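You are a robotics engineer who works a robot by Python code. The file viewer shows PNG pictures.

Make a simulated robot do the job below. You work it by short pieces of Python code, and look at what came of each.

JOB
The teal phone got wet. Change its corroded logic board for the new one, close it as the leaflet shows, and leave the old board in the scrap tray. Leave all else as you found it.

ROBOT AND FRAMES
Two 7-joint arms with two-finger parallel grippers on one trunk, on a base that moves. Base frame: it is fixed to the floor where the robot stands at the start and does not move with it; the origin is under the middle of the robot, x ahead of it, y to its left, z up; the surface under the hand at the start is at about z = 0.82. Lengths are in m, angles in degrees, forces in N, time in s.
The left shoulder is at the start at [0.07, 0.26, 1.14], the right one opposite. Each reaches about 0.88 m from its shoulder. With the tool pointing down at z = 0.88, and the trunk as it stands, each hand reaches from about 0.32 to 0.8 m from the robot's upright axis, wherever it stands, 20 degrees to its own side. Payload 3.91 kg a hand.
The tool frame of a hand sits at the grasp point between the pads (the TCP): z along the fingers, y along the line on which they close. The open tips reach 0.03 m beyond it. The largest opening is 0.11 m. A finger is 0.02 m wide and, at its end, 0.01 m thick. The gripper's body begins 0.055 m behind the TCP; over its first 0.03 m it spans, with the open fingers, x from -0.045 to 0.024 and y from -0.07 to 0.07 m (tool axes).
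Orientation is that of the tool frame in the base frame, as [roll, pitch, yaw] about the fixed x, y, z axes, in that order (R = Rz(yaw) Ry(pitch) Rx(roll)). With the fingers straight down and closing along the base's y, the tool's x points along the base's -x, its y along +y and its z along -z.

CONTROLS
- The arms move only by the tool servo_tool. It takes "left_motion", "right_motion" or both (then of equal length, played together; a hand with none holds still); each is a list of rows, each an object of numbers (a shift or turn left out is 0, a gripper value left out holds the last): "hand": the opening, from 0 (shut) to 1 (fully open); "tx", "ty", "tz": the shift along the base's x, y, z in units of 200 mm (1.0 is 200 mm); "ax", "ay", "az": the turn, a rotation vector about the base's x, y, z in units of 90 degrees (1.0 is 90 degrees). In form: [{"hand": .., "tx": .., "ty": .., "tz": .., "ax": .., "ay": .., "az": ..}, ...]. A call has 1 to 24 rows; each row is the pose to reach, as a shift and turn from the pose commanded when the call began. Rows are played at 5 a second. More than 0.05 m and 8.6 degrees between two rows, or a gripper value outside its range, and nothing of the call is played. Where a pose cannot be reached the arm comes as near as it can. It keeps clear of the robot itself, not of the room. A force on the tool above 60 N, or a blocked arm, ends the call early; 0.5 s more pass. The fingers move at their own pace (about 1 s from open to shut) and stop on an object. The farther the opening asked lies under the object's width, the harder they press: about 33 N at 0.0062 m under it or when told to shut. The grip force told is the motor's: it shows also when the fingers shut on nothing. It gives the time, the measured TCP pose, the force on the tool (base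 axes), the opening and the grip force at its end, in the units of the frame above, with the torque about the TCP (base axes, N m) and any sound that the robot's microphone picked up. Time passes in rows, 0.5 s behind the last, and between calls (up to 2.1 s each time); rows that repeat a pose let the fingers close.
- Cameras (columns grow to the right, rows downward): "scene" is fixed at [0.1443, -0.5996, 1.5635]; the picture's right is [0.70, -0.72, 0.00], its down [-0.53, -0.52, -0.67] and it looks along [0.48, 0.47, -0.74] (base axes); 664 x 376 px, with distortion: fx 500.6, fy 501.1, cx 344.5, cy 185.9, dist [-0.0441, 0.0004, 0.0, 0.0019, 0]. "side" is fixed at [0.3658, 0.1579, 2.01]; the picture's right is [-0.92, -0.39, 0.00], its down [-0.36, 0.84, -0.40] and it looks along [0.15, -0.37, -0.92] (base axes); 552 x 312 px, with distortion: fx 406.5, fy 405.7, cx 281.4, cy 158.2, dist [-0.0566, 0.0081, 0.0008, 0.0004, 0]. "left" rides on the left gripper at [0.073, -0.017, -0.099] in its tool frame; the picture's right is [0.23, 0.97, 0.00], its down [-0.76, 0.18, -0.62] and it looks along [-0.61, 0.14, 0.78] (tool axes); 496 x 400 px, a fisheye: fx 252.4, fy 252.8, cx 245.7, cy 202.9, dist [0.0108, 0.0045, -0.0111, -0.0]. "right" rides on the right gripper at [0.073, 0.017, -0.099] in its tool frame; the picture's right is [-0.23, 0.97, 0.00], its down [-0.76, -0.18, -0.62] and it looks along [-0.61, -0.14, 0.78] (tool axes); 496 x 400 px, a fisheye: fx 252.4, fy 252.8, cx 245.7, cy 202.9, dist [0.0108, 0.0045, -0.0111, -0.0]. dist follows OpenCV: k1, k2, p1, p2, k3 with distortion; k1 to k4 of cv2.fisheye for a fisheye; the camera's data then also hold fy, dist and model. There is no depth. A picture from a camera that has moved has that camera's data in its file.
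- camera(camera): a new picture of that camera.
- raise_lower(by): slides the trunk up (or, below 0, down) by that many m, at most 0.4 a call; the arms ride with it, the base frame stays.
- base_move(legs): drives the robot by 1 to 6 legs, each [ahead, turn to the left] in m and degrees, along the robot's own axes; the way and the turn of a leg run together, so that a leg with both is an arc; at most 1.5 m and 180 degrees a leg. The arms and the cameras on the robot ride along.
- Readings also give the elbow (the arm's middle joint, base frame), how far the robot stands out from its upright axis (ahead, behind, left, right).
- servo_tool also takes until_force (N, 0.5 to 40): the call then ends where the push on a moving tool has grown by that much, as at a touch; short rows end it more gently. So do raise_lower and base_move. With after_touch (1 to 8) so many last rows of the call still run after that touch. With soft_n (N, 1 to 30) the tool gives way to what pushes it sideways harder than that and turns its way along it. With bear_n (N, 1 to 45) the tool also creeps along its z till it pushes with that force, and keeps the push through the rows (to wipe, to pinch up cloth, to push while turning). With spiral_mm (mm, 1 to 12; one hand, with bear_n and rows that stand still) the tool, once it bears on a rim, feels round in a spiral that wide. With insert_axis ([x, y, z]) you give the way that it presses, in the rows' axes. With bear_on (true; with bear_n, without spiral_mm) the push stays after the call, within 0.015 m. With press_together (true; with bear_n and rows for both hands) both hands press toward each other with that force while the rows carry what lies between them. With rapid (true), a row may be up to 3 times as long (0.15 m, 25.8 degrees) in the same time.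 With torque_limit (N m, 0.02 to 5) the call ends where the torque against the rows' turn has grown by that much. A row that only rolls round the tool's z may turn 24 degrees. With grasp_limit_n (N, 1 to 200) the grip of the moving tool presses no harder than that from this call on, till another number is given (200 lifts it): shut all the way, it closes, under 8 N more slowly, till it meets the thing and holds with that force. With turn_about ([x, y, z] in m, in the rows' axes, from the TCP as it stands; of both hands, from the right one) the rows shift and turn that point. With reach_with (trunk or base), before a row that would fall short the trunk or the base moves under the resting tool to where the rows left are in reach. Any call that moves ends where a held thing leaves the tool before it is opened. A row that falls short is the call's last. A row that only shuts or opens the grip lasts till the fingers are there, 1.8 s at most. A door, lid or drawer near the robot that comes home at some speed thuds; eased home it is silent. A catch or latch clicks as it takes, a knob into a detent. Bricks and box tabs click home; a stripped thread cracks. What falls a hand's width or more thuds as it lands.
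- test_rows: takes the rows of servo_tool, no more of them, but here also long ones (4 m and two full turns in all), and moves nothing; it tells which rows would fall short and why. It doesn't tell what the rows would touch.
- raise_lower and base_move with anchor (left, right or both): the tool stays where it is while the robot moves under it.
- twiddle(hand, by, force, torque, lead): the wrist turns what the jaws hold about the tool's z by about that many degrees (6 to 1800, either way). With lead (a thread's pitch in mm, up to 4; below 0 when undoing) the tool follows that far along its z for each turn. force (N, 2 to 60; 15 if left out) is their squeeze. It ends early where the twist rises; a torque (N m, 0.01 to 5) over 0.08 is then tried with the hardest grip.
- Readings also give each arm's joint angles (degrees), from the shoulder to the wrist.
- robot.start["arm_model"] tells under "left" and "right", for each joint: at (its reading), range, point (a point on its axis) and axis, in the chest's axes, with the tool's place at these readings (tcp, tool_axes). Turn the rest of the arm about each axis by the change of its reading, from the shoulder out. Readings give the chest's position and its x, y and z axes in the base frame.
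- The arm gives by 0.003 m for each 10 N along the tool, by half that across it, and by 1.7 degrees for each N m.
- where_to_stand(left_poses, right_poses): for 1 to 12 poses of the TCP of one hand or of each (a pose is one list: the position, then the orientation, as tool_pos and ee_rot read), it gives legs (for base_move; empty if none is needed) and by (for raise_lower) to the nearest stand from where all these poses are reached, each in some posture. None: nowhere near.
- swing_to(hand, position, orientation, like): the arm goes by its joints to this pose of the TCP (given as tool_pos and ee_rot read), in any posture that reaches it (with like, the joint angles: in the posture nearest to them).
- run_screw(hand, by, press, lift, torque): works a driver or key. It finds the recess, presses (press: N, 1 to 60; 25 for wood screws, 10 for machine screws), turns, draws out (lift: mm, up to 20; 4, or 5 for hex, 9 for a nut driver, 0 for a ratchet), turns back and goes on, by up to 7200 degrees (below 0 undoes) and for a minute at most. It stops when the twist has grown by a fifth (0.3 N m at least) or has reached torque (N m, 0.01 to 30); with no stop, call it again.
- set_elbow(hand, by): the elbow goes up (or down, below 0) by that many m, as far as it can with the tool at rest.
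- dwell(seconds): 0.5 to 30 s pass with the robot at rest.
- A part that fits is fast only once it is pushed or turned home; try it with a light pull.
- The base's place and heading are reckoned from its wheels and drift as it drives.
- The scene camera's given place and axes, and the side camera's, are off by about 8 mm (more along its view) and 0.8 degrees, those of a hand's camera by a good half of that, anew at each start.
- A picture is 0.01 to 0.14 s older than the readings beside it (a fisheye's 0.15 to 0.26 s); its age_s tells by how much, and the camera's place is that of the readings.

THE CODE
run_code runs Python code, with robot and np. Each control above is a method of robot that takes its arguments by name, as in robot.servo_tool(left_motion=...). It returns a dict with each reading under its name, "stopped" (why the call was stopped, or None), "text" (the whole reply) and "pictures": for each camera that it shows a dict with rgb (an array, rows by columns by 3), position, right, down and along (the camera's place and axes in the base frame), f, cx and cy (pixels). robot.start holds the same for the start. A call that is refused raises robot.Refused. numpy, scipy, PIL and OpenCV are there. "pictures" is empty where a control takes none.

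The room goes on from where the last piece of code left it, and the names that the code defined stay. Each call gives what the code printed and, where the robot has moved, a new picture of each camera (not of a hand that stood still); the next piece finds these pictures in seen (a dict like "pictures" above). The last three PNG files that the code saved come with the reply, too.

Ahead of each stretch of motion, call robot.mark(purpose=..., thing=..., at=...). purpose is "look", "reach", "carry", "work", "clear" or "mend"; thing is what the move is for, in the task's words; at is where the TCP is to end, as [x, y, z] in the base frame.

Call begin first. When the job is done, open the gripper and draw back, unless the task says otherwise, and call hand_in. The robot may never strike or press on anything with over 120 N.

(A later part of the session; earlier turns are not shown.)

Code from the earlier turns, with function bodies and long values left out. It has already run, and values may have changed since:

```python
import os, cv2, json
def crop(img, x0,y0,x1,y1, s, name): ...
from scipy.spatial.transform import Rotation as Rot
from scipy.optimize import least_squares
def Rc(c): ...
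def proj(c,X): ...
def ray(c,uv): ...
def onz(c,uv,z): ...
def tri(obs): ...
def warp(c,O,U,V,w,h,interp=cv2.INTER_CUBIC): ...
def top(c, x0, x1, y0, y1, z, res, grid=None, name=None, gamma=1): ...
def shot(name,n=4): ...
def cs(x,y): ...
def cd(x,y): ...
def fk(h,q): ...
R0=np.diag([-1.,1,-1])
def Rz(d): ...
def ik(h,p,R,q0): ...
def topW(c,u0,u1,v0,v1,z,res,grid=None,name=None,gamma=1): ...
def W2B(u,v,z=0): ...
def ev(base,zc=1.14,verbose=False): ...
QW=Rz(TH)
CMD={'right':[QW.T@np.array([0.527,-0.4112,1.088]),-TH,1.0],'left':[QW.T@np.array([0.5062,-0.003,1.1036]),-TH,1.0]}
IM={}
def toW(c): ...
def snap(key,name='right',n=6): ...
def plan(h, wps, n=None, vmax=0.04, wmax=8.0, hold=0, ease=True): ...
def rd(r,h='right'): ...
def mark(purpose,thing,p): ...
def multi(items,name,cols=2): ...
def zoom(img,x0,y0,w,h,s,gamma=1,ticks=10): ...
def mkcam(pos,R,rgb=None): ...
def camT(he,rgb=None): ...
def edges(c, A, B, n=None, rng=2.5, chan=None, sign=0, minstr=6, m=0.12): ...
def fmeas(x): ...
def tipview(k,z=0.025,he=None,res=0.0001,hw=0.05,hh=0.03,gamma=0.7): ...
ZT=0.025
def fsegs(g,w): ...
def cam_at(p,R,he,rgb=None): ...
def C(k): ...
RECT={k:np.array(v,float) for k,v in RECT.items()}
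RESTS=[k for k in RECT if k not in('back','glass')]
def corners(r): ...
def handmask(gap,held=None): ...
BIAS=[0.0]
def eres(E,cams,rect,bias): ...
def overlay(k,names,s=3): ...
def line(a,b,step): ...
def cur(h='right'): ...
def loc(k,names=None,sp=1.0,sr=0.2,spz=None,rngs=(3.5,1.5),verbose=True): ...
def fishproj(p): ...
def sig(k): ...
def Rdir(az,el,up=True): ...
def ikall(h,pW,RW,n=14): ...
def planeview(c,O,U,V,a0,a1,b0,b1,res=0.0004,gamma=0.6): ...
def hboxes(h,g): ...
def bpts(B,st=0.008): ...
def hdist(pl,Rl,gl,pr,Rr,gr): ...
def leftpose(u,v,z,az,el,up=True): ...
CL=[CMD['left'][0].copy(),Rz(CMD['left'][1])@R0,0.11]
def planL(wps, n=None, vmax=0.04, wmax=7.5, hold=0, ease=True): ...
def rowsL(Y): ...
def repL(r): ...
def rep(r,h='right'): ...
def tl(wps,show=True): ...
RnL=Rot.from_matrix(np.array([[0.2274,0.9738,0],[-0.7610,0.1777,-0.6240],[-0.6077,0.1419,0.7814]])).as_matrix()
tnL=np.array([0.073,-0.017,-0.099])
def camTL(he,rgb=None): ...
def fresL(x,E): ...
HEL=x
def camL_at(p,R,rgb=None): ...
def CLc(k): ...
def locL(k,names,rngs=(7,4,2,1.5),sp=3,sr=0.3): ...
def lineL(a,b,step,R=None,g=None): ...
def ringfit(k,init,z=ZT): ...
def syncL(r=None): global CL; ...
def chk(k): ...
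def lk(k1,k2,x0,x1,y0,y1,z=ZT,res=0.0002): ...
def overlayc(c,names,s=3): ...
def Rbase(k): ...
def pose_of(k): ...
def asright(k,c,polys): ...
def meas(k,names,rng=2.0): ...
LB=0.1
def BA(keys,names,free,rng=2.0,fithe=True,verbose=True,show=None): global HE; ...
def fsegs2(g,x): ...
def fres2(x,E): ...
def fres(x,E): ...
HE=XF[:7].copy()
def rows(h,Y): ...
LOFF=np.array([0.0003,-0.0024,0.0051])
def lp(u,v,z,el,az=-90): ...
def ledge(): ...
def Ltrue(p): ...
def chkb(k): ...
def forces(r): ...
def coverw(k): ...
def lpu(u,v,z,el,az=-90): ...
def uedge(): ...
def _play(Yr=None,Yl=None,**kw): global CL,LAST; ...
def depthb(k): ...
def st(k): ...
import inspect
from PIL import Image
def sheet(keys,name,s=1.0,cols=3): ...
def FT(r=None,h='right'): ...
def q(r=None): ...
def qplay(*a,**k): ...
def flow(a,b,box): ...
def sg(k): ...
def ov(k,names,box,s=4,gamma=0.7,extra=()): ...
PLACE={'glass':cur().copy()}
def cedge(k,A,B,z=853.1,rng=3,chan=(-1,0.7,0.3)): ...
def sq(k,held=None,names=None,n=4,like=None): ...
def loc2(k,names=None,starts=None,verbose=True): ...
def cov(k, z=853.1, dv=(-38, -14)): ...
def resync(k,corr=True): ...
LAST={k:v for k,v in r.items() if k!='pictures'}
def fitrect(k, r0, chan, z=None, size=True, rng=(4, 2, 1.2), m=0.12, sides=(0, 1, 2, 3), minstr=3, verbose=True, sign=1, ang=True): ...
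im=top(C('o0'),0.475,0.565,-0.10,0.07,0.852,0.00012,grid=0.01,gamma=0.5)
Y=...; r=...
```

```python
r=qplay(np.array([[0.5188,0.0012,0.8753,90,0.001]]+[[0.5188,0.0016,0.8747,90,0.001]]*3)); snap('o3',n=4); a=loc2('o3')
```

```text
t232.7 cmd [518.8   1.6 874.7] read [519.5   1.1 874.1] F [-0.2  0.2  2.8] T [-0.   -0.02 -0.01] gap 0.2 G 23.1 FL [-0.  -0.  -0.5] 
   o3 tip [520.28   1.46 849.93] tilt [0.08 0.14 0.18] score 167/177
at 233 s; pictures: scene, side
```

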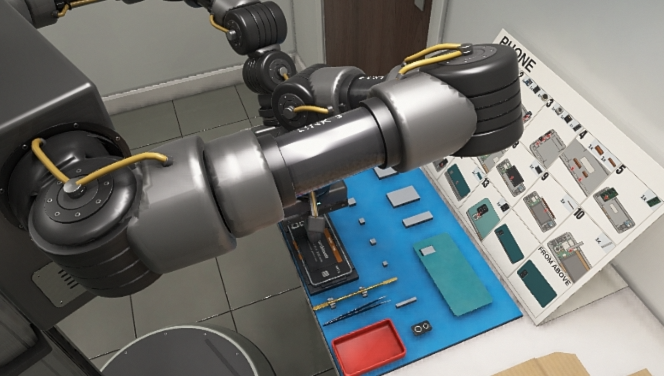

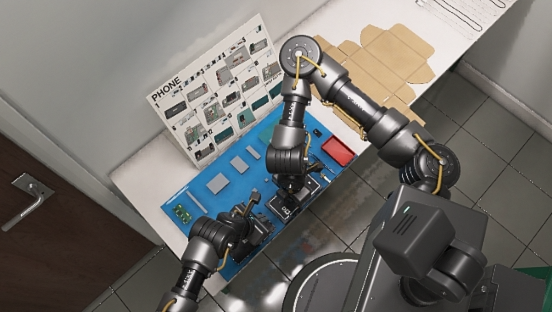

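```python
mark('work','upper black cover in the phone',[0.5188,0.009,0.876])
for i,(v,z) in enumerate([(0.005,0.8758),(0.007,0.8758),(0.009,0.8758),(0.011,0.8758)]):
    Y=line(cur(),[0.5188,v,z,90,0.001],0.0012); r=qplay(np.vstack([Y,Y[-1:],Y[-1:]])); k='o%d'%(4+i); snap(k,n=4)
    a=loc2(k,starts=[np.r_[(pose_of('o3')[0]-CMD['right'][0])*1000+[0,1.5,0],0,0,0]])
    if r['stopped'] or 'heard' in r['text'] or a[1]>5: break
```

```text
t233.8 cmd [518.8   5.  875.8] read [520.    3.3 873.8] F [ 0.4 -2.2  0.6] T [-0.05 -0.02 -0.01] gap 0.2 G 23.6 FL [-0.3 -0.4  0.2] 
   o4 tip [520.55   2.98 849.92] tilt [-0.05  0.14  0.16] score 170/179
t234.7 cmd [518.8   7.  875.8] read [519.9   3.5 873.8] F [-0.7 -7.1  1.5] T [-0.19  0.01  0.  ] gap 0.2 G 22.8 FL [ 0.1 -0.1 -0.3] 
   o5 tip [520.43   3.07 850.  ] tilt [-0.34  0.2   0.19] score 169/179
t235.6 cmd [518.8   9.  875.8] read [520.    3.8 873.8] F [ -0.3 -11.2   2.4] T [-0.29  0.03 -0.03] gap 0.2 G 23.2 FL [ 0.2 -0.1 -0. ] 
   o6 tip [520.53   3.26 850.03] tilt [-0.56  0.04  0.2 ] score 170/179
t236.5 cmd [518.8  11.  875.8] read [520.8   4.7 874.1] F [  0.3 -15.8   3.1] T [-0.44  0.01  0.01] gap 0.2 G 23.0 FL [-0.3  0.2  0.1] 
   o7 tip [520.61   3.32 850.04] tilt [-0.84  0.05  0.23] score 168/179
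at 237 s; pictures: scene, side
```

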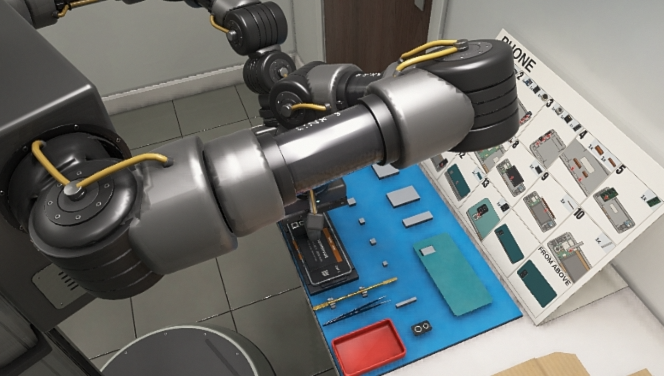

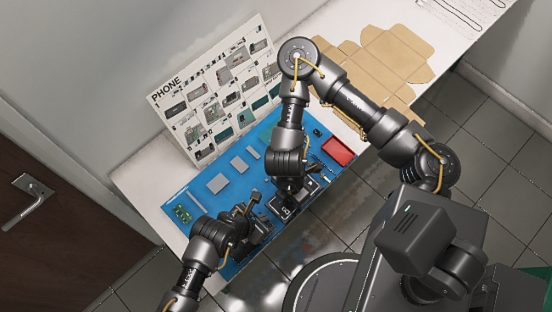

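```python
def nxt(k,prev,held=None,n=4,names=None):
    snap(k,n=n); IM[k]['held']=held
    pp,Rp=pose_of(prev); s=np.r_[(pp-CMD['right'][0])*1000,np.degrees(Rot.from_matrix(Rp@(Rz(CMD['right'][1])@R0).T).as_rotvec())]
    return loc2(k,names,starts=[s])
prev='o7'
for i,z in enumerate([0.8770,0.8780,0.8790,0.8800]):
    r=qplay(np.array([[0.5188,0.011,z,90,0.001]]*4)); k='o%d'%(8+i); a=nxt(k,prev); prev=k
    if r['stopped'] or 'heard' in r['text'] or a[1]>5 or a[2]>850.7: break
```

```text
t237.4 cmd [518.8  11.  877. ] read [520.9   4.7 874.2] F [  0.1 -15.8   0.4] T [-0.43 -0.02 -0.02] gap 0.2 G 22.9 FL [ 0.1 -0.  -0.1] 
   o8 tip [520.59   3.37 850.12] tilt [-1.    0.04  0.22] score 168/179
t238.3 cmd [518.8  11.  878. ] read [520.8   3.2 876.5] F [ -0.2 -13.8  -0.5] T [-0.4  -0.    0.01] gap 0.2 G 23.5 FL [ 0.2  0.  -0.1] 
   o9 tip [521.07   3.23 851.47] tilt [-0.86  0.07  0.25] score 170/181
at 238 s; pictures: scene, side
```

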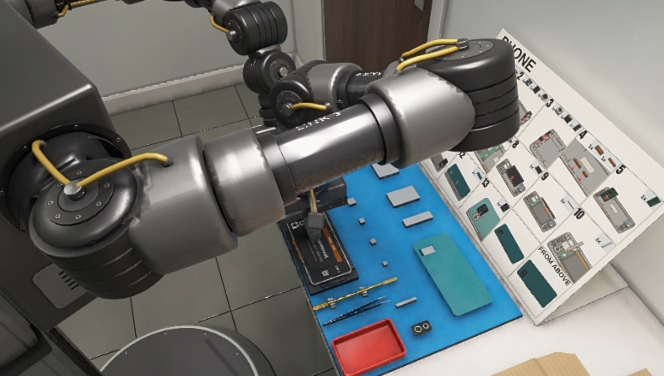

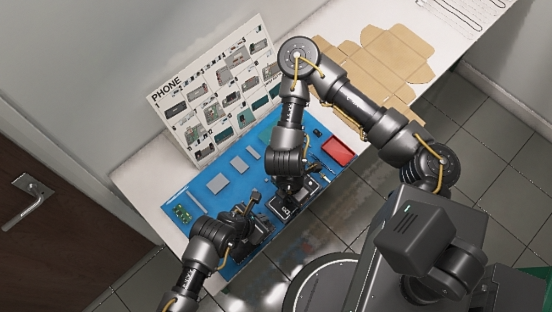

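```python
def moved(a,b,P,hw=9):
    # measured image shift of a patch minus the shift it would have if it stood still
    P=np.array(P,float)/1000; ua=proj(C(a),P[None])[0]; ub=proj(C(b),P[None])[0]; x,y=np.round(ua).astype(int)
    A=cv2.GaussianBlur(IM[a]['rgb'].astype(np.float32).mean(2),(0,0),0.8); B=cv2.GaussianBlur(IM[b]['rgb'].astype(np.float32).mean(2),(0,0),0.8)
    M=np.array([[1,0,x-hw+ub[0]-ua[0]],[0,1,y-hw+ub[1]-ua[1]]],np.float32)
    try: cc,M=cv2.findTransformECC(A[y-hw:y+hw,x-hw:x+hw],B,M,cv2.MOTION_TRANSLATION,(3,100,1e-6),None,1)
    except cv2.error: return None
    d=M[:,2]-[x-hw,y-hw]; dz=proj(C(b),(P+[0,0,0.001])[None])[0]-ub
    return 'px',(d-(ub-ua)).round(2),'per mm z',dz.round(2),'xy',((onz(C(b),(ua+d)[None],P[2]).ravel()-P)[:2]*1000).round(2)
for a,b in [('o3','o8'),('o8','o9')]:
    for n,P in {'ANT1':(534,-75,852),'grille':(512,-75,852),'Bvolt':(525,-38,850),'flex':(543,-30,850.5),'button':(485,-22,852),'cam':(497,38,853)}.items(): print(a,b,n,moved(a,b,P))
```

```text
o3 o8 ANT1 ('px', array([0.47, 1.68]), 'per mm z', array([-0.56,  0.05]), 'xy', array([0.03, 0.87]))
o3 o8 grille None
o3 o8 Bvolt ('px', array([0.46, 1.59]), 'per mm z', array([-0.23,  0.51]), 'xy', array([0.01, 0.87]))
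o3 o8 flex ('px', array([0.51, 1.5 ]), 'per mm z', array([-0.4 ,  0.66]), 'xy', array([0.01, 0.89]))
o3 o8 button ('px', array([0.32, 2.02]), 'per mm z', array([0.36, 0.61]), 'xy', array([-0.01,  1.12]))
o3 o8 cam ('px', array([0.07, 1.02]), 'per mm z', array([0.21, 1.01]), 'xy', array([0.05, 0.85]))
o8 o9 ANT1 ('px', array([-0.08, -0.09]), 'per mm z', array([-0.54,  0.05]), 'xy', array([ 0.02, -0.06]))
o8 o9 grille ('px', array([-0.11, -0.17]), 'per mm z', array([-0.2 , -0.08]), 'xy', array([ 0.03, -0.09]))
o8 o9 Bvolt ('px', array([-0.1 , -0.07]), 'per mm z', array([-0.22,  0.5 ]), 'xy', array([ 0.04, -0.05]))
o8 o9 flex ('px', array([ 0.07, -0.1 ]), 'per mm z', array([-0.39,  0.65]), 'xy', array([-0.06, -0.04]))
o8 o9 button ('px', array([-0.02,  0.33]), 'per mm z', array([0.36, 0.6 ]), 'xy', array([0.04, 0.18]))
o8 o9 cam ('px', array([0.04, 0.01]), 'per mm z', array([0.22, 1.  ]), 'xy', array([-0.02,  0.02]))
at 238 s; pictures: none, as the robot has not moved
```

```python
Y=np.array([[0.5188,0.009,0.877,90,0.001],[0.5188,0.008,0.8757,92,0.001],[0.5188,0.008,0.8757,97,0.001],[0.5188,0.009,0.8757,100,0.001],[0.5188,0.010,0.8759,100,0.001],[0.5188,0.010,0.8759,100,0.001],[0.5188,0.010,0.8759,100,0.001]])
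r=qplay(Y); a=nxt('o10','o9'); prev='o10'
if 'heard' not in r['text']:
  for i,z in enumerate([0.8772,0.8782,0.8792,0.8802,0.8812]):
    r=qplay(np.array([[0.5188,0.010,z,100,0.001]]*4)); k='o%d'%(11+i); a=nxt(k,prev); prev=k
    if r['stopped'] or 'heard' in r['text'] or a[1]>5 or a[2]>850.9: break
```

```text
t239.8 cmd [518.8  10.  875.9] read [521.5   3.2 875.2] F [  2.4 -12.6   2.7] T [-0.31 -0.06 -0.07] gap 0.2 G 22.9 FL [-0.1  0.  -0.1] 
   o10 tip [521.64   2.99 850.24] tilt [-0.94 -0.34  0.21] score 202/217
t240.9 cmd [518.8  10.  877.2] read [520.3   3.2 876.2] F [  1.8 -11.5  -0.1] T [-0.31 -0.09 -0.04] gap 0.2 G 23.0 FL [-0.  -0.2 -0.3] 
   > heard: pop
   o11 tip [521.34   3.85 851.05] tilt [-0.72 -0.36  0.07] score 200/218
at 241 s; pictures: scene, right, side
```

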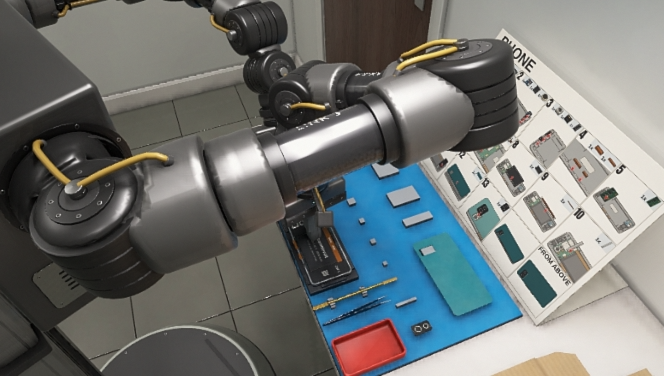

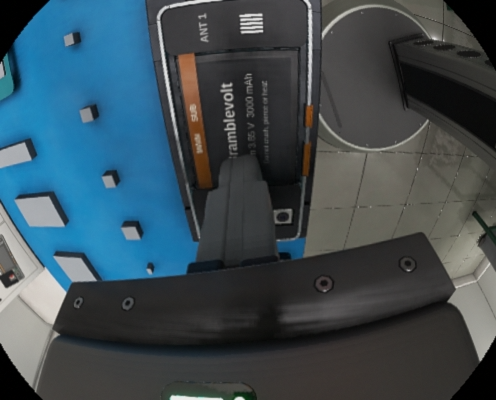

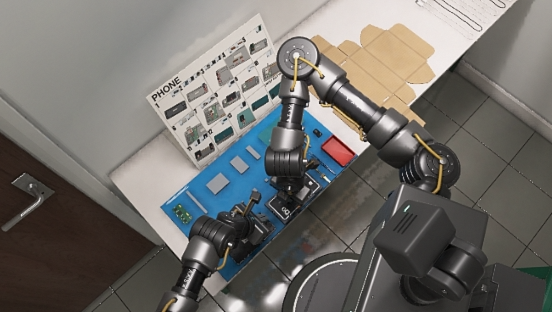

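```python
Y=np.array([[0.5188,0.0085,0.8780,100,0.001],[0.5188,0.0075,0.8795,100,0.001],[0.5188,0.0075,0.881,100,0.001],[0.5188,0.0075,0.881,100,0.001],[0.5188,0.0075,0.881,100,0.001]])
r=qplay(Y); a=nxt('o12','o11')
c=snap('l23','left',6); Image.fromarray(np.hstack([zoom(IM[k]['rgb'],200,0,150,140,4.5,gamma=0.8,ticks=20) for k in ['l22','l23']])).save('s1.png')
Image.fromarray(np.hstack([zoom(IM[k]['rgb'],170,150,150,110,4.5,gamma=0.5,ticks=20) for k in ['o10','o12']])).save('s2.png')
```

```text
t242.0 cmd [518.8   7.5 881. ] read [520.9   4.1 880.3] F [ 2.3 -5.5  0.7] T [-0.15 -0.07 -0.01] gap 0.2 G 22.6 FL [-0.   0.  -0.1] 
   o12 tip [521.17   3.98 855.17] tilt [-0.23 -0.37  0.18] score 208/223
at 242 s; pictures: scene, right, side, s1.png, s2.png
```

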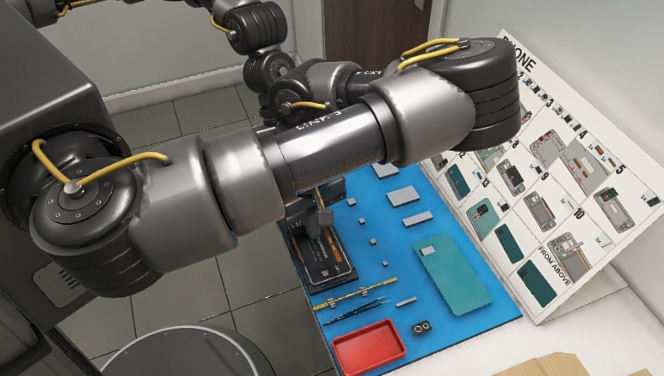

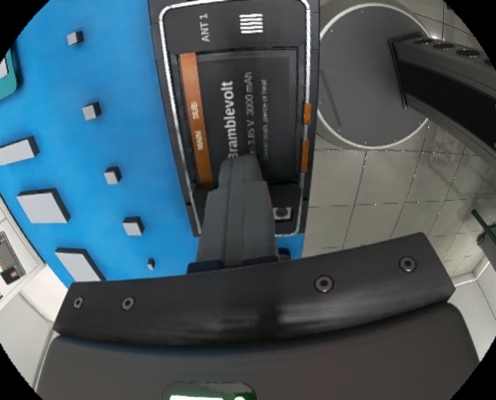

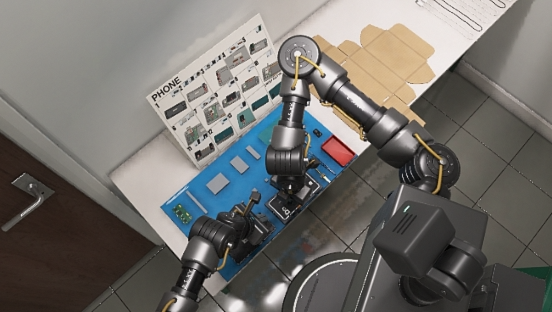

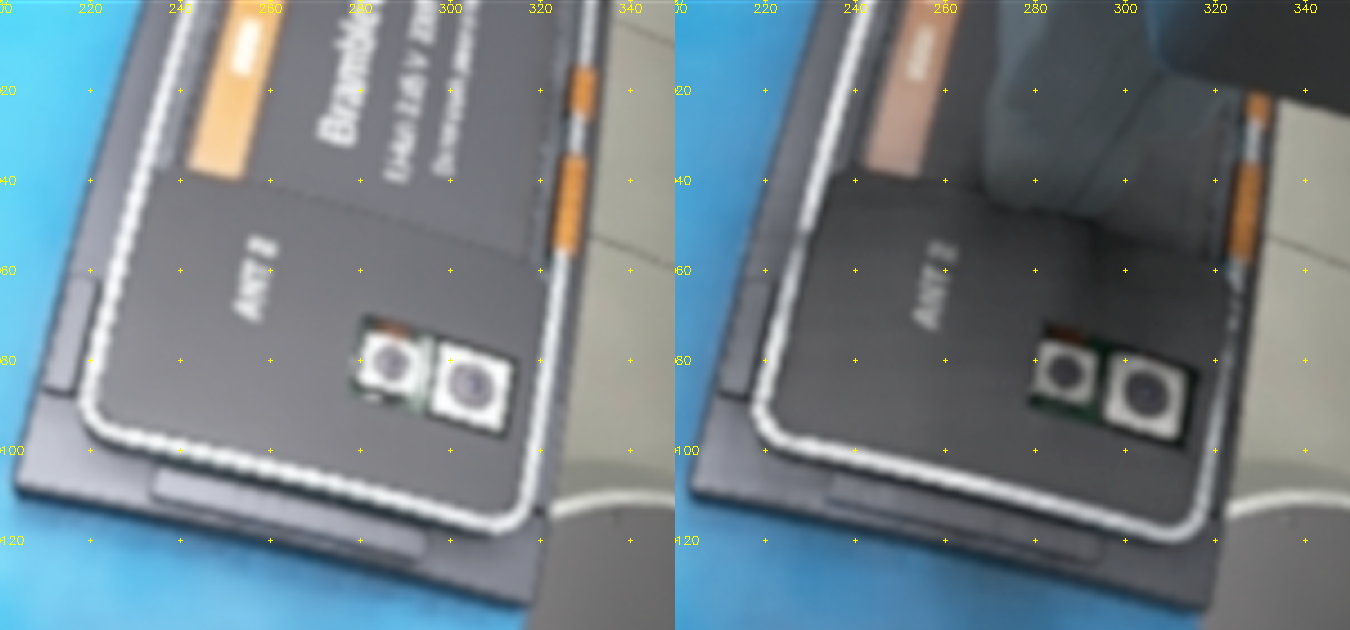

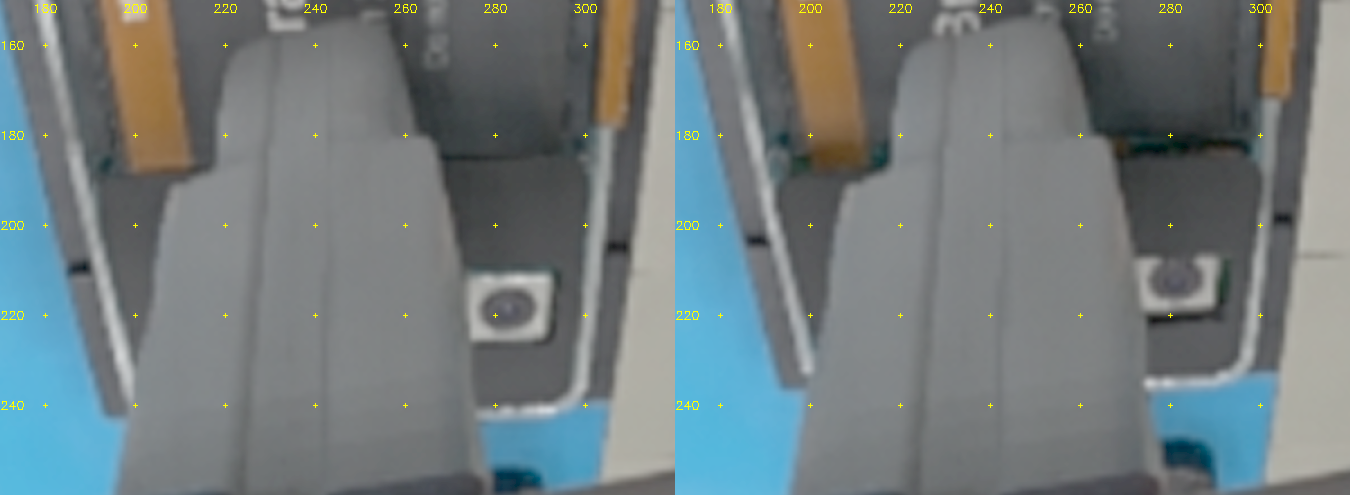

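```python
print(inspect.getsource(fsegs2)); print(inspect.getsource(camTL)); print(tnL,RnL)
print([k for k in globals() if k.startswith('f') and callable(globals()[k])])
def ovf(k,he,g,left=True,box=(80,110,340,170),s=4):
    c=(camTL if left else camT)(he); x0,y0,w,h=box; im=zoom(IM[k]['rgb'],x0,y0,w,h,s,gamma=0.7,ticks=0)
    for A,B in fsegs2(g,np.r_[he[:6],HE[6],1.67]):
        A=np.array(A);B=np.array(B); uv=proj(c,A+np.linspace(0,1,8)[:,None]*(B-A))
        cv2.polylines(im,[np.round((uv-[x0,y0])*s*16).astype(np.int32)],False,(255,255,0),1,cv2.LINE_AA,4)
    return im
Image.fromarray(np.vstack([ovf('l0',np.zeros(6),0.11),ovf('l6',np.zeros(6),0.0805)])).save('s1.png')
Image.fromarray(ovf('o0',HE,0.0843,left=False)).save('s2.png')
```

```text
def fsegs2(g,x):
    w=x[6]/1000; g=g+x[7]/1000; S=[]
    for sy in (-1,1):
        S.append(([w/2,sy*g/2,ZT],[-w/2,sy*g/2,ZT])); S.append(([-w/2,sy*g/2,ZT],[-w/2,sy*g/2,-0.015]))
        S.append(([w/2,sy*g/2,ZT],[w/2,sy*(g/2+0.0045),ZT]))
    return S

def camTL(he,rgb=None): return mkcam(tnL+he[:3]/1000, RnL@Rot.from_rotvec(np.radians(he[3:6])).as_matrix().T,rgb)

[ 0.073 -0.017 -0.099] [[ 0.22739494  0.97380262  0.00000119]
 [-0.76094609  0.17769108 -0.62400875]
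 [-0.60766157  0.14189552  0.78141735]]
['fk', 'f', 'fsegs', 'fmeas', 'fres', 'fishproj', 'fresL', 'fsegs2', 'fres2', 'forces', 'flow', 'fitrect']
at 242 s; pictures: s1.png, s2.png
```

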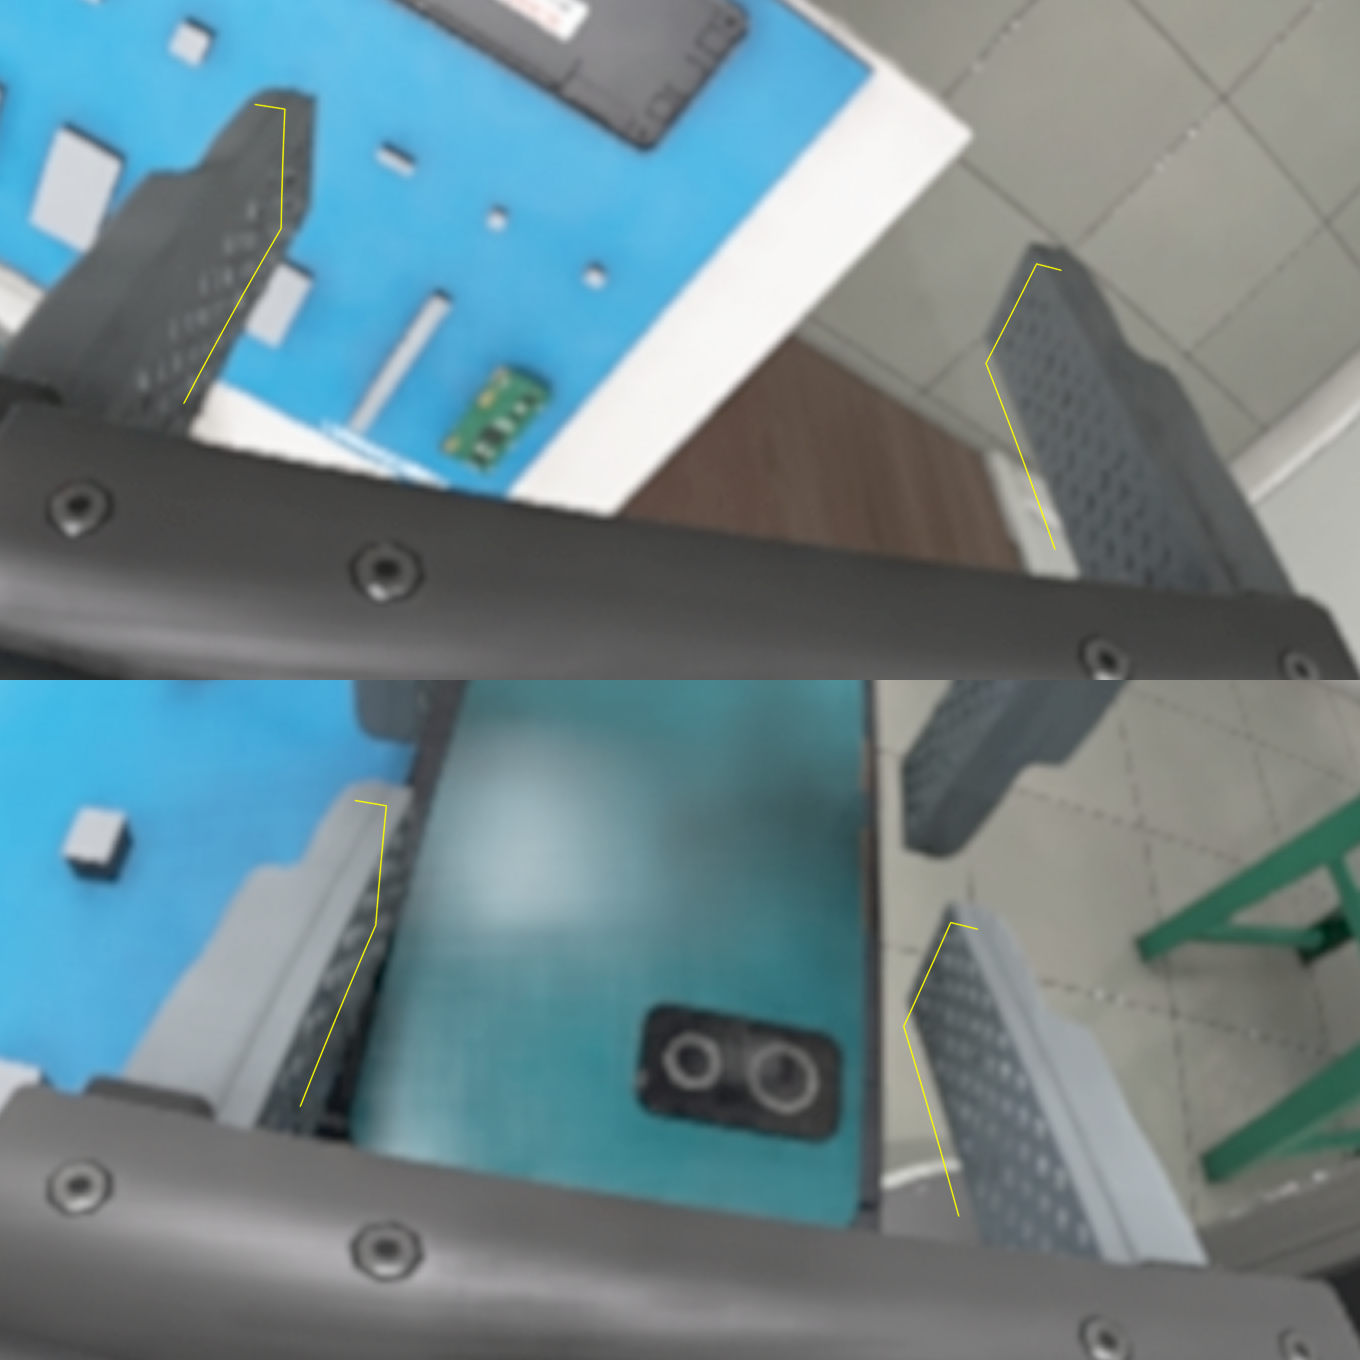

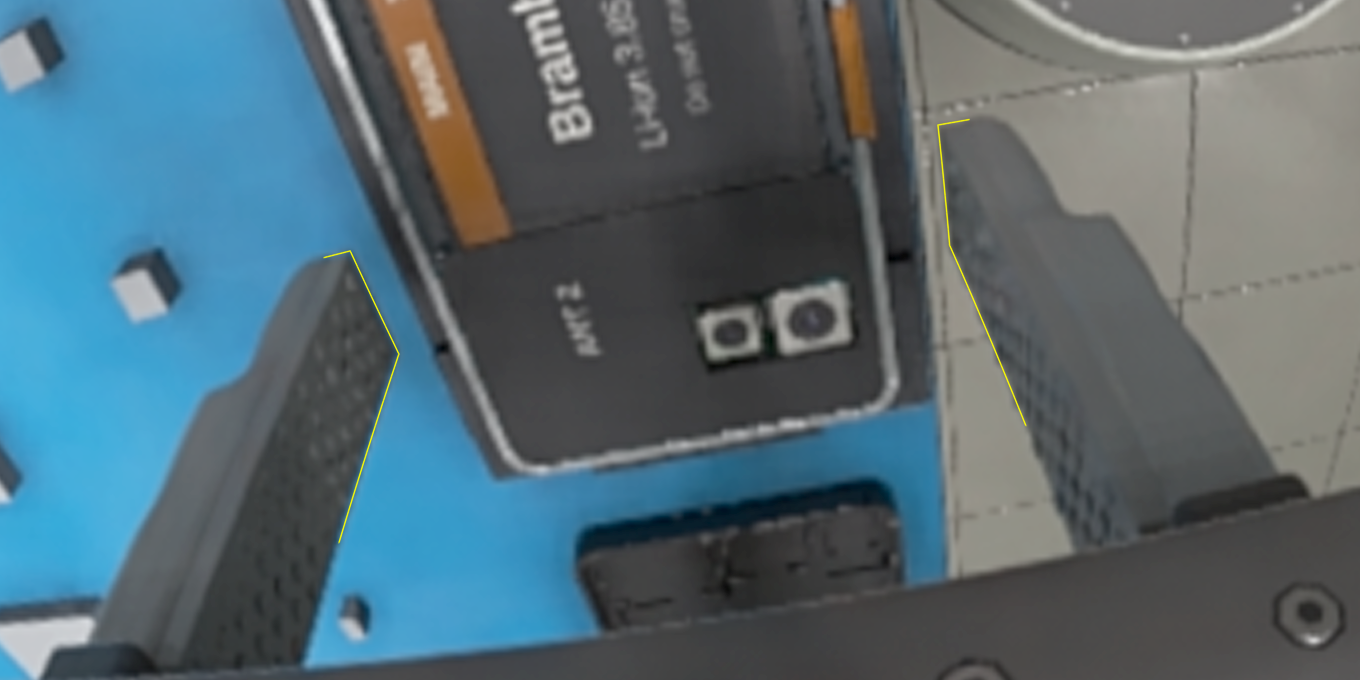

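```python
HEL_old=HEL.copy()
def fmeasL(k,he,g,rng,sel=range(6)):
    c=camTL(he,IM[k]['rgb']); E=[]
    for j,(A,B) in enumerate(fsegs2(g,np.r_[he[:6],HE[6],1.67])):
        if j not in sel: continue
        t,uv,nn,st_=edges(c,A,B,rng=rng,minstr=3,m=0.12)
        if len(t): E.append((g,j,t,uv,nn))
    return E
def fresL2(x,E):
    c=camTL(x); out=[]
    for g,j,t,uv,nn in E:
        A,B=map(np.array,fsegs2(g,np.r_[x[:6],HE[6],1.67])[j]); out.append(((proj(c,A+t[:,None]*(B-A))-uv)*nn).sum(1))
    return out
# start from hand-picked corners
pts=[('l0',0.11,[(315,98),(312,208),(1032,244),(986,335)]),('l6',0.0805,[(412,110),None,(951,222),(909,315)])]
def f0(x):
    c=camTL(x); r=[]
    for k,g,P in pts:
        X=[(HE[6]/2000,-(g+0.00167)/2,ZT),(-HE[6]/2000,-(g+0.00167)/2,ZT),(HE[6]/2000,(g+0.00167)/2,ZT),(-HE[6]/2000,(g+0.00167)/2,ZT)]
        for p_,x_ in zip(P,X):
            if p_: r+=list(proj(c,np.array([x_]))[0]-(np.array(p_)/4+[80,110]))
    return np.r_[np.array(r)/0.6,x[:3]/4,x[3:]/0.45]
he=least_squares(f0,np.zeros(6)).x; print(he.round(2))
for rng in (2,1.5,1.2):
    EL=fmeasL('l0',he,0.11,rng)+fmeasL('l1',he,0.11,rng)+fmeasL('l6',he,0.0805,rng,(2,3,4,5))
    s=least_squares(lambda x:np.r_[np.concatenate(fresL2(x,EL))/0.5,x[:3]/4,x[3:]/0.45],he,loss='soft_l1'); he=s.x
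print(he.round(2),np.sqrt(np.diag(np.linalg.inv(s.jac.T@s.jac))).round(2),np.median(np.abs(s.fun))*0.5,len(s.fun))
HEL=he
Image.fromarray(np.vstack([ovf('l0',he,0.11),ovf('l6',he,0.0805)])).save('s1.png')
```

```text
[ 1.66 -2.15 -7.37 -0.12 -0.41  0.39]
[-1.3  -2.15 -9.66 -0.11  0.93  0.26] [0.55 0.51 0.4  0.14 0.27 0.12] 0.10532503624904369 198
at 242 s; pictures: s1.png
```

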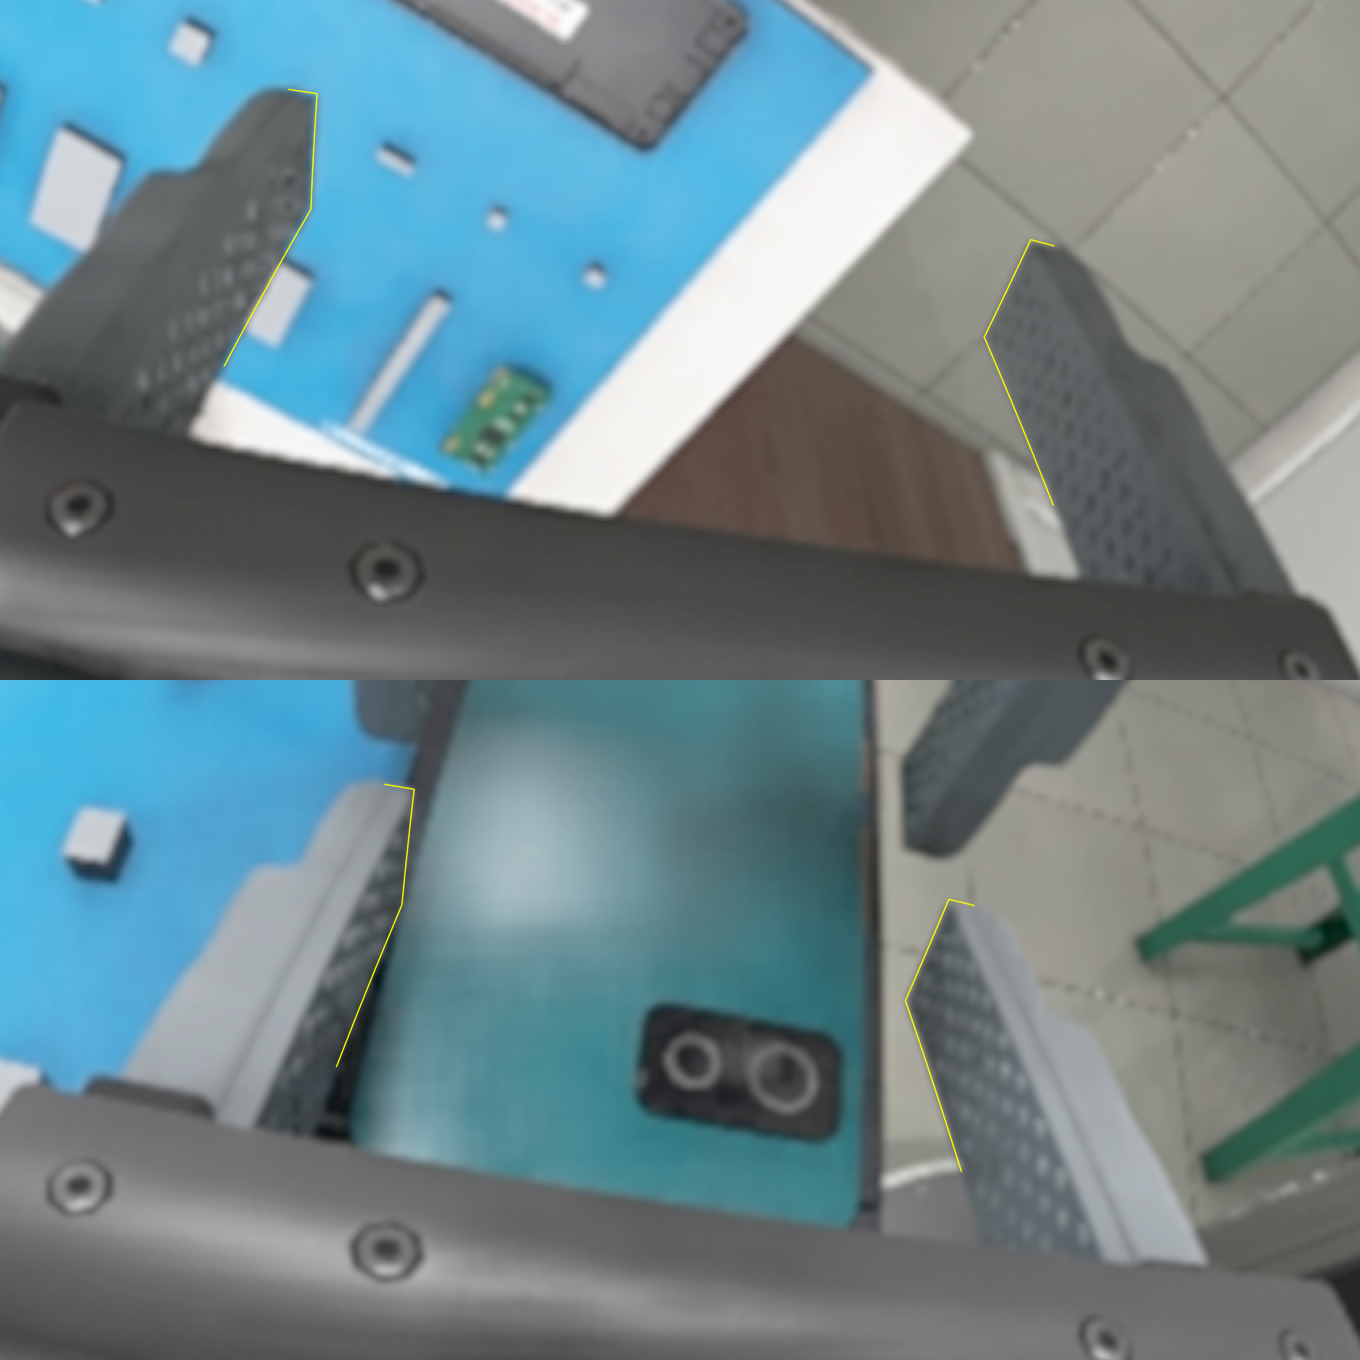

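```python
def maskL(gap,held=None):
    c=camTL(HEL); M=np.zeros((400,496),np.uint8)
    cv2.fillPoly(M,[np.array([[86,208],[160,226],[260,240],[345,250],[425,256],[440,330],[496,400],[0,400],[20,330],[50,270]],np.int32)],1)
    for sy in(-1,1):
        for (xw,y1,z0,z1) in ((0.0105,0.011,-0.06,ZT),(0.0115,0.018,-0.06,0.003),(0.02,0.022,-0.06,-0.04)):
            Pp=np.array([[a*xw,sy*(gap/2+b),z] for a in(-1,1) for b in(0,y1) for z in np.linspace(z0,z1,5)])
            cv2.fillConvexPoly(M,cv2.convexHull(proj(c,Pp).round().astype(np.int32)),1)
    if held is not None:
        cv2.fillConvexPoly(M,cv2.convexHull(proj(c,np.array(held)).round().astype(np.int32)),1)
    yy,xx=np.mgrid[:400,:496]; M[np.hypot(xx-245.7,yy-202.9)>268]=1
    return cv2.dilate(M,np.ones((7,7),np.uint8))>0
PL={}   # key -> (p,R) of the left hand by vision (tip at +ZT)
LRO=[np.array([0.0,0.0,0.0])]   # vision minus reading
def readL(rd=None):
    rd=rd or LAST; R=QW.T@Rot.from_euler('xyz',rd['left_ee_rot'],degrees=True).as_matrix(); return QW.T@np.array(rd['left_tool_pos'])+R[:,2]*0.005,R
def CLv(k): return camL_at(*PL[k],IM[k]['rgb'])
def measL(k,c,names,rng,M):
    E=[]
    for nm in names:
        if nm in COVERED: continue
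        cs_=corners(RECT[nm]); ctr=np.mean(cs_,0)
        for j in range(4):
            A,B=cs_[j],cs_[(j+1)%4]; ts=np.linspace(0,1,21); ok=proj(c,A+ts[:,None]*(B-A))[:,0]>-900
            if ok.sum()<4: continue
            t0,t1=ts[ok][0],ts[ok][-1]; A2,B2=A+t0*(B-A),A+t1*(B-A); mid=(A2+B2)/2
            inw=proj(c,mid+0.01*(ctr-(A+B)/2))-proj(c,mid); d=proj(c,mid+0.01*(B-A))-proj(c,mid); sg_=np.sign(-d[1]*inw[0]+d[0]*inw[1])
            t,uv,nn,st_=edges(c,A2,B2,rng=rng,chan=(1,0,0),sign=sg_,minstr=8,m=0)
            if len(t)==0: continue
            ok=~M[uv[:,1].round().astype(int),uv[:,0].round().astype(int)]
            if ok.any(): E.append((k,nm,j,(t0+t*(t1-t0))[ok],uv[ok],nn[ok]*sg_))
    return E
COVERED={'R_cover','R_glass'}
def locLL(k,held=None,verbose=True,names=None,sr=0.5):
    rd=IM[k]['read']; p0,R0_=readL(rd); M=maskL(rd['left_finger_gap'],held); best=None; names=names or RESTS
    for off in [LRO[0]]+[LRO[0]+np.array(d)/1000 for d in ((3,0,0),(-3,0,0),(0,3,0),(0,-3,0))]:
        x=np.r_[off*1000,0,0,0]
        try:
            for rng in (6,3,1.5):
                mk=lambda d,rgb=None:camL_at(p0+d[:3]/1000,Rot.from_rotvec(np.radians(d[3:])).as_matrix()@R0_,rgb)
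                E=measL(k,mk(x,IM[k]['rgb']),names,rng,M)
                s=least_squares(lambda d:np.r_[np.concatenate(eres(E,{k:mk(d)},RECT,BIAS[0]-LB))/0.35,(d[:3]-LRO[0]*1000)/4,d[3:]/sr],x,loss='soft_l1'); x=s.x
        except Exception as e: continue
        sc=np.exp(-(s.fun[:-6])**2).sum()
        if best is None or sc>best[0]: best=(sc,x.copy(),len(s.fun)-6,np.sqrt(np.diag(np.linalg.inv(s.jac.T@s.jac))))
    x=best[1]; R=Rot.from_rotvec(np.radians(x[3:])).as_matrix()@R0_; p=p0+x[:3]/1000; PL[k]=(p,R); LRO[0]=x[:3]/1000
    if verbose: print('  ',k,'lower',((p+R@[-0.0096,0,ZT])*1000).round(2),'upper',((p+R@[0.0096,0,ZT])*1000).round(2),'el %.2f az %.2f roll %.2f'%(np.degrees(np.arcsin(-R[2,2])),np.degrees(np.arctan2(-R[0,1],R[1,1]))-0,np.degrees(np.arcsin(R[2,1]))),'d',x.round(2),'sd',best[3][:3].round(2),'score %.0f/%d'%(best[0],best[2]))
    return p,R
def ovL(k,names,box,s=4,gamma=0.7,extra=()):
    x0,y0,w,h=box; im=zoom(IM[k]['rgb'],x0,y0,w,h,s,gamma=gamma,ticks=0); c=CLv(k)
    for P in [corners(RECT[n]) for n in names]+list(extra):
        P=np.array(P)
        for j in range(len(P)):
            t=np.linspace(0,1,12)[:,None]; uv=proj(c,P[j]+t*(P[(j+1)%len(P)]-P[j])); ok=uv[:,0]>-900
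            if ok.sum()>1: cv2.polylines(im,[np.round((uv[ok]-[x0,y0])*s*16).astype(np.int32)],False,(255,255,0),1,cv2.LINE_AA,4)
    return im
print(LB,BIAS)
IM['l23']['read']=LAST
locLL('l23'); print(ledge(),uedge(),CL[1].round(3),Rdir(-90,58).round(3))
Image.fromarray(ovL('l23',RESTS,(0,0,400,260),3,extra=[corners([520.2,-13.8,71.9,151.3,851.9,0])])).save('s1.png')
```

```text
0.1 [np.float64(0.25001531675692695)]
   l23 lower [527.42 111.58 863.9 ] upper [527.58  95.16 873.83] el 58.83 az 90.19 roll 0.59 d [ 1.1  -0.34  8.73  0.13  0.59  0.09] sd [0.11 0.23 0.41] score 148/265
[524.20716584 109.1844808  863.84065463] [524.26461363  92.7269689  873.72938566] [[ 0.003 -1.     0.004]
 [-0.857 -0.004 -0.515]
 [ 0.515 -0.001 -0.857]] [[ 0.    -1.     0.   ]
 [-0.848 -0.    -0.53 ]
 [ 0.53  -0.    -0.848]]
at 242 s; pictures: s1.png
```

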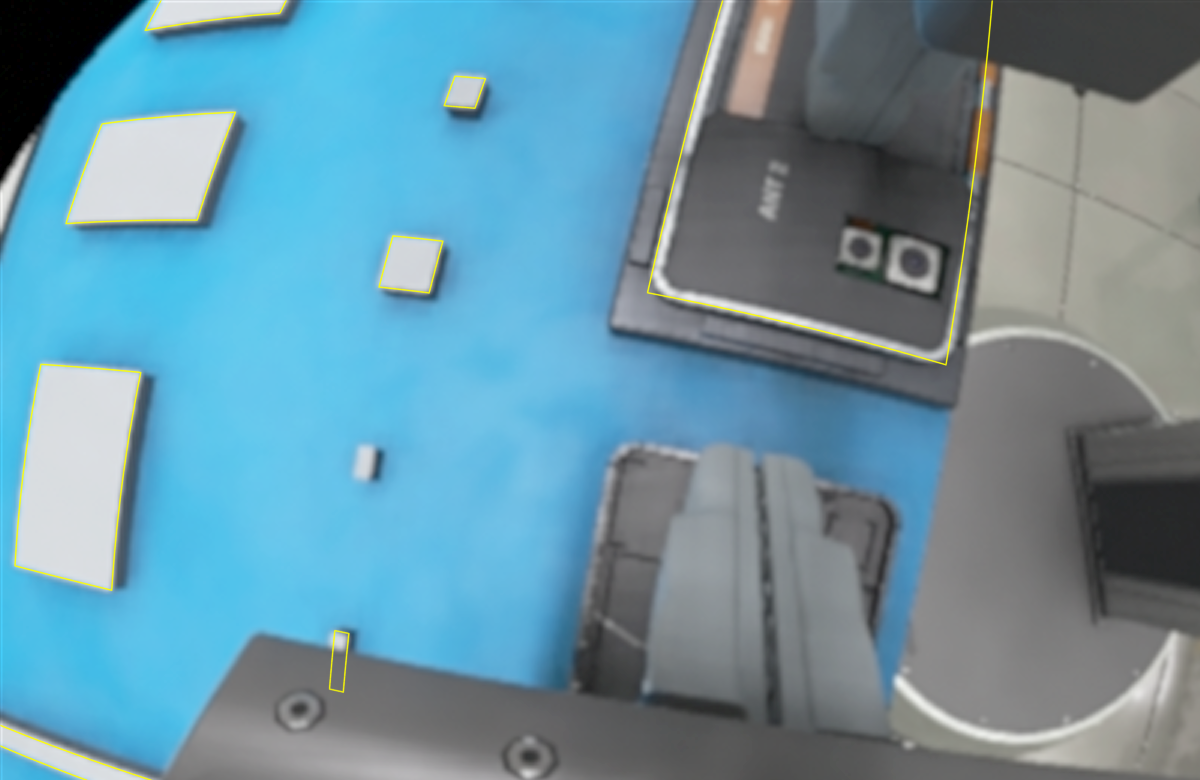

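```python
def resyncL(k):
    global CL
    p,R=PL[k]; old=CL[0].copy(); CL=[p-R[:,2]*0.005-LOFF,R.copy(),CL[2]]; print('   resyncL',((CL[0]-old)*1000).round(2))
def hd(l,y):
    return hdist(l[0]+LOFF+l[1][:,2]*0.005,l[1],l[2],y[:3],Rz(y[3])@R0,y[4])
def lowe(l): return (l[0]+LOFF-l[1][:,0]*0.0096+l[1][:,2]*0.030)*1000
resyncL('l23')
robot.mark(purpose='reach',thing='upper black cover in the phone',at=[round(float(x),4) for x in QW@lp(520.2,30,852.3,30)[0]])
Yl=planL([(*lp(524,95,868,42),0.05),(*lp(520.5,55,864,31),0.076),(*lp(520.2,31,857,30),0.076)],n=10,hold=3)
Yr=np.array([[0.5188,0.0078,0.8818,100,0.001],[0.5188,0.008,0.8826,100,0.001]]+[[0.5188,0.0082,0.8834,100,0.001]]*(len(Yl)-2))
yr=np.array([0.521,0.0043,0.8826,100,0.001])
for l in Yl: print(lowe(l).round(1),round(l[2]*1000),round(hd(l,yr),1))
print(hd((*lp(520.2,30,852.3,30),0.066),yr),hd((*lp(520.2,30,862,30),0.066),yr))
```

```text
resyncL [3.59 2.49 0.03]
[527.1 110.2 864.5] 8 21.4
[526.6 108.1 865.1] 16 26.1
[526.  105.2 865.8] 26 31.7
[525.2 101.  866.8] 37 37.8
[524.2  95.8 867.8] 48 43.9
[522.8  86.2 868.1] 61 47.1
[521.3  70.9 866.7] 71 43.8
[520.5  56.6 864.3] 76 34.9
[520.3  44.  861.1] 76 26.5
[520.2  31.  857. ] 76 20.9
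[520.2  31.  857. ] 76 20.9
[520.2  31.  857. ] 76 20.9
[520.2  31.  857. ] 76 20.9
19.052020074412216 15.94201559666211
at 242 s; pictures: none, as the robot has not moved
```

```python
r=qplay(Yr,Yl); a=nxt('o13','o12')
def snapL(k,n=5,held=None,**kw):
    snap(k,'left',n); IM[k]['read']=LAST; return locLL(k,held,**kw)
snapL('l24')
Image.fromarray(ovL('l24',RESTS,(0,0,400,260),3,extra=[corners([520.2,-13.8,71.9,151.3,851.9,0])])).save('s1.png')
```

```text
t244.7 cmd [518.8   8.2 883.4] read [519.    4.7 882.4] F [ 1.2 -5.1  0.7] T [-0.12 -0.03 -0.02] gap 0.2 G 22.6 FL [ 0.1 -0.1 -0.2] 
   o13 tip [520.95   4.45 857.4 ] tilt [-0.18 -0.26  0.21] score 212/226
   l24 lower [519.85  30.35 855.39] upper [519.79  20.53 871.89] el 30.73 az 90.36 roll -0.43 d [0.36 0.12 7.14 0.33 0.07 0.2 ] sd [0.2  0.33 0.44] score 85/146
at 245 s; pictures: scene, left, side, s1.png
```

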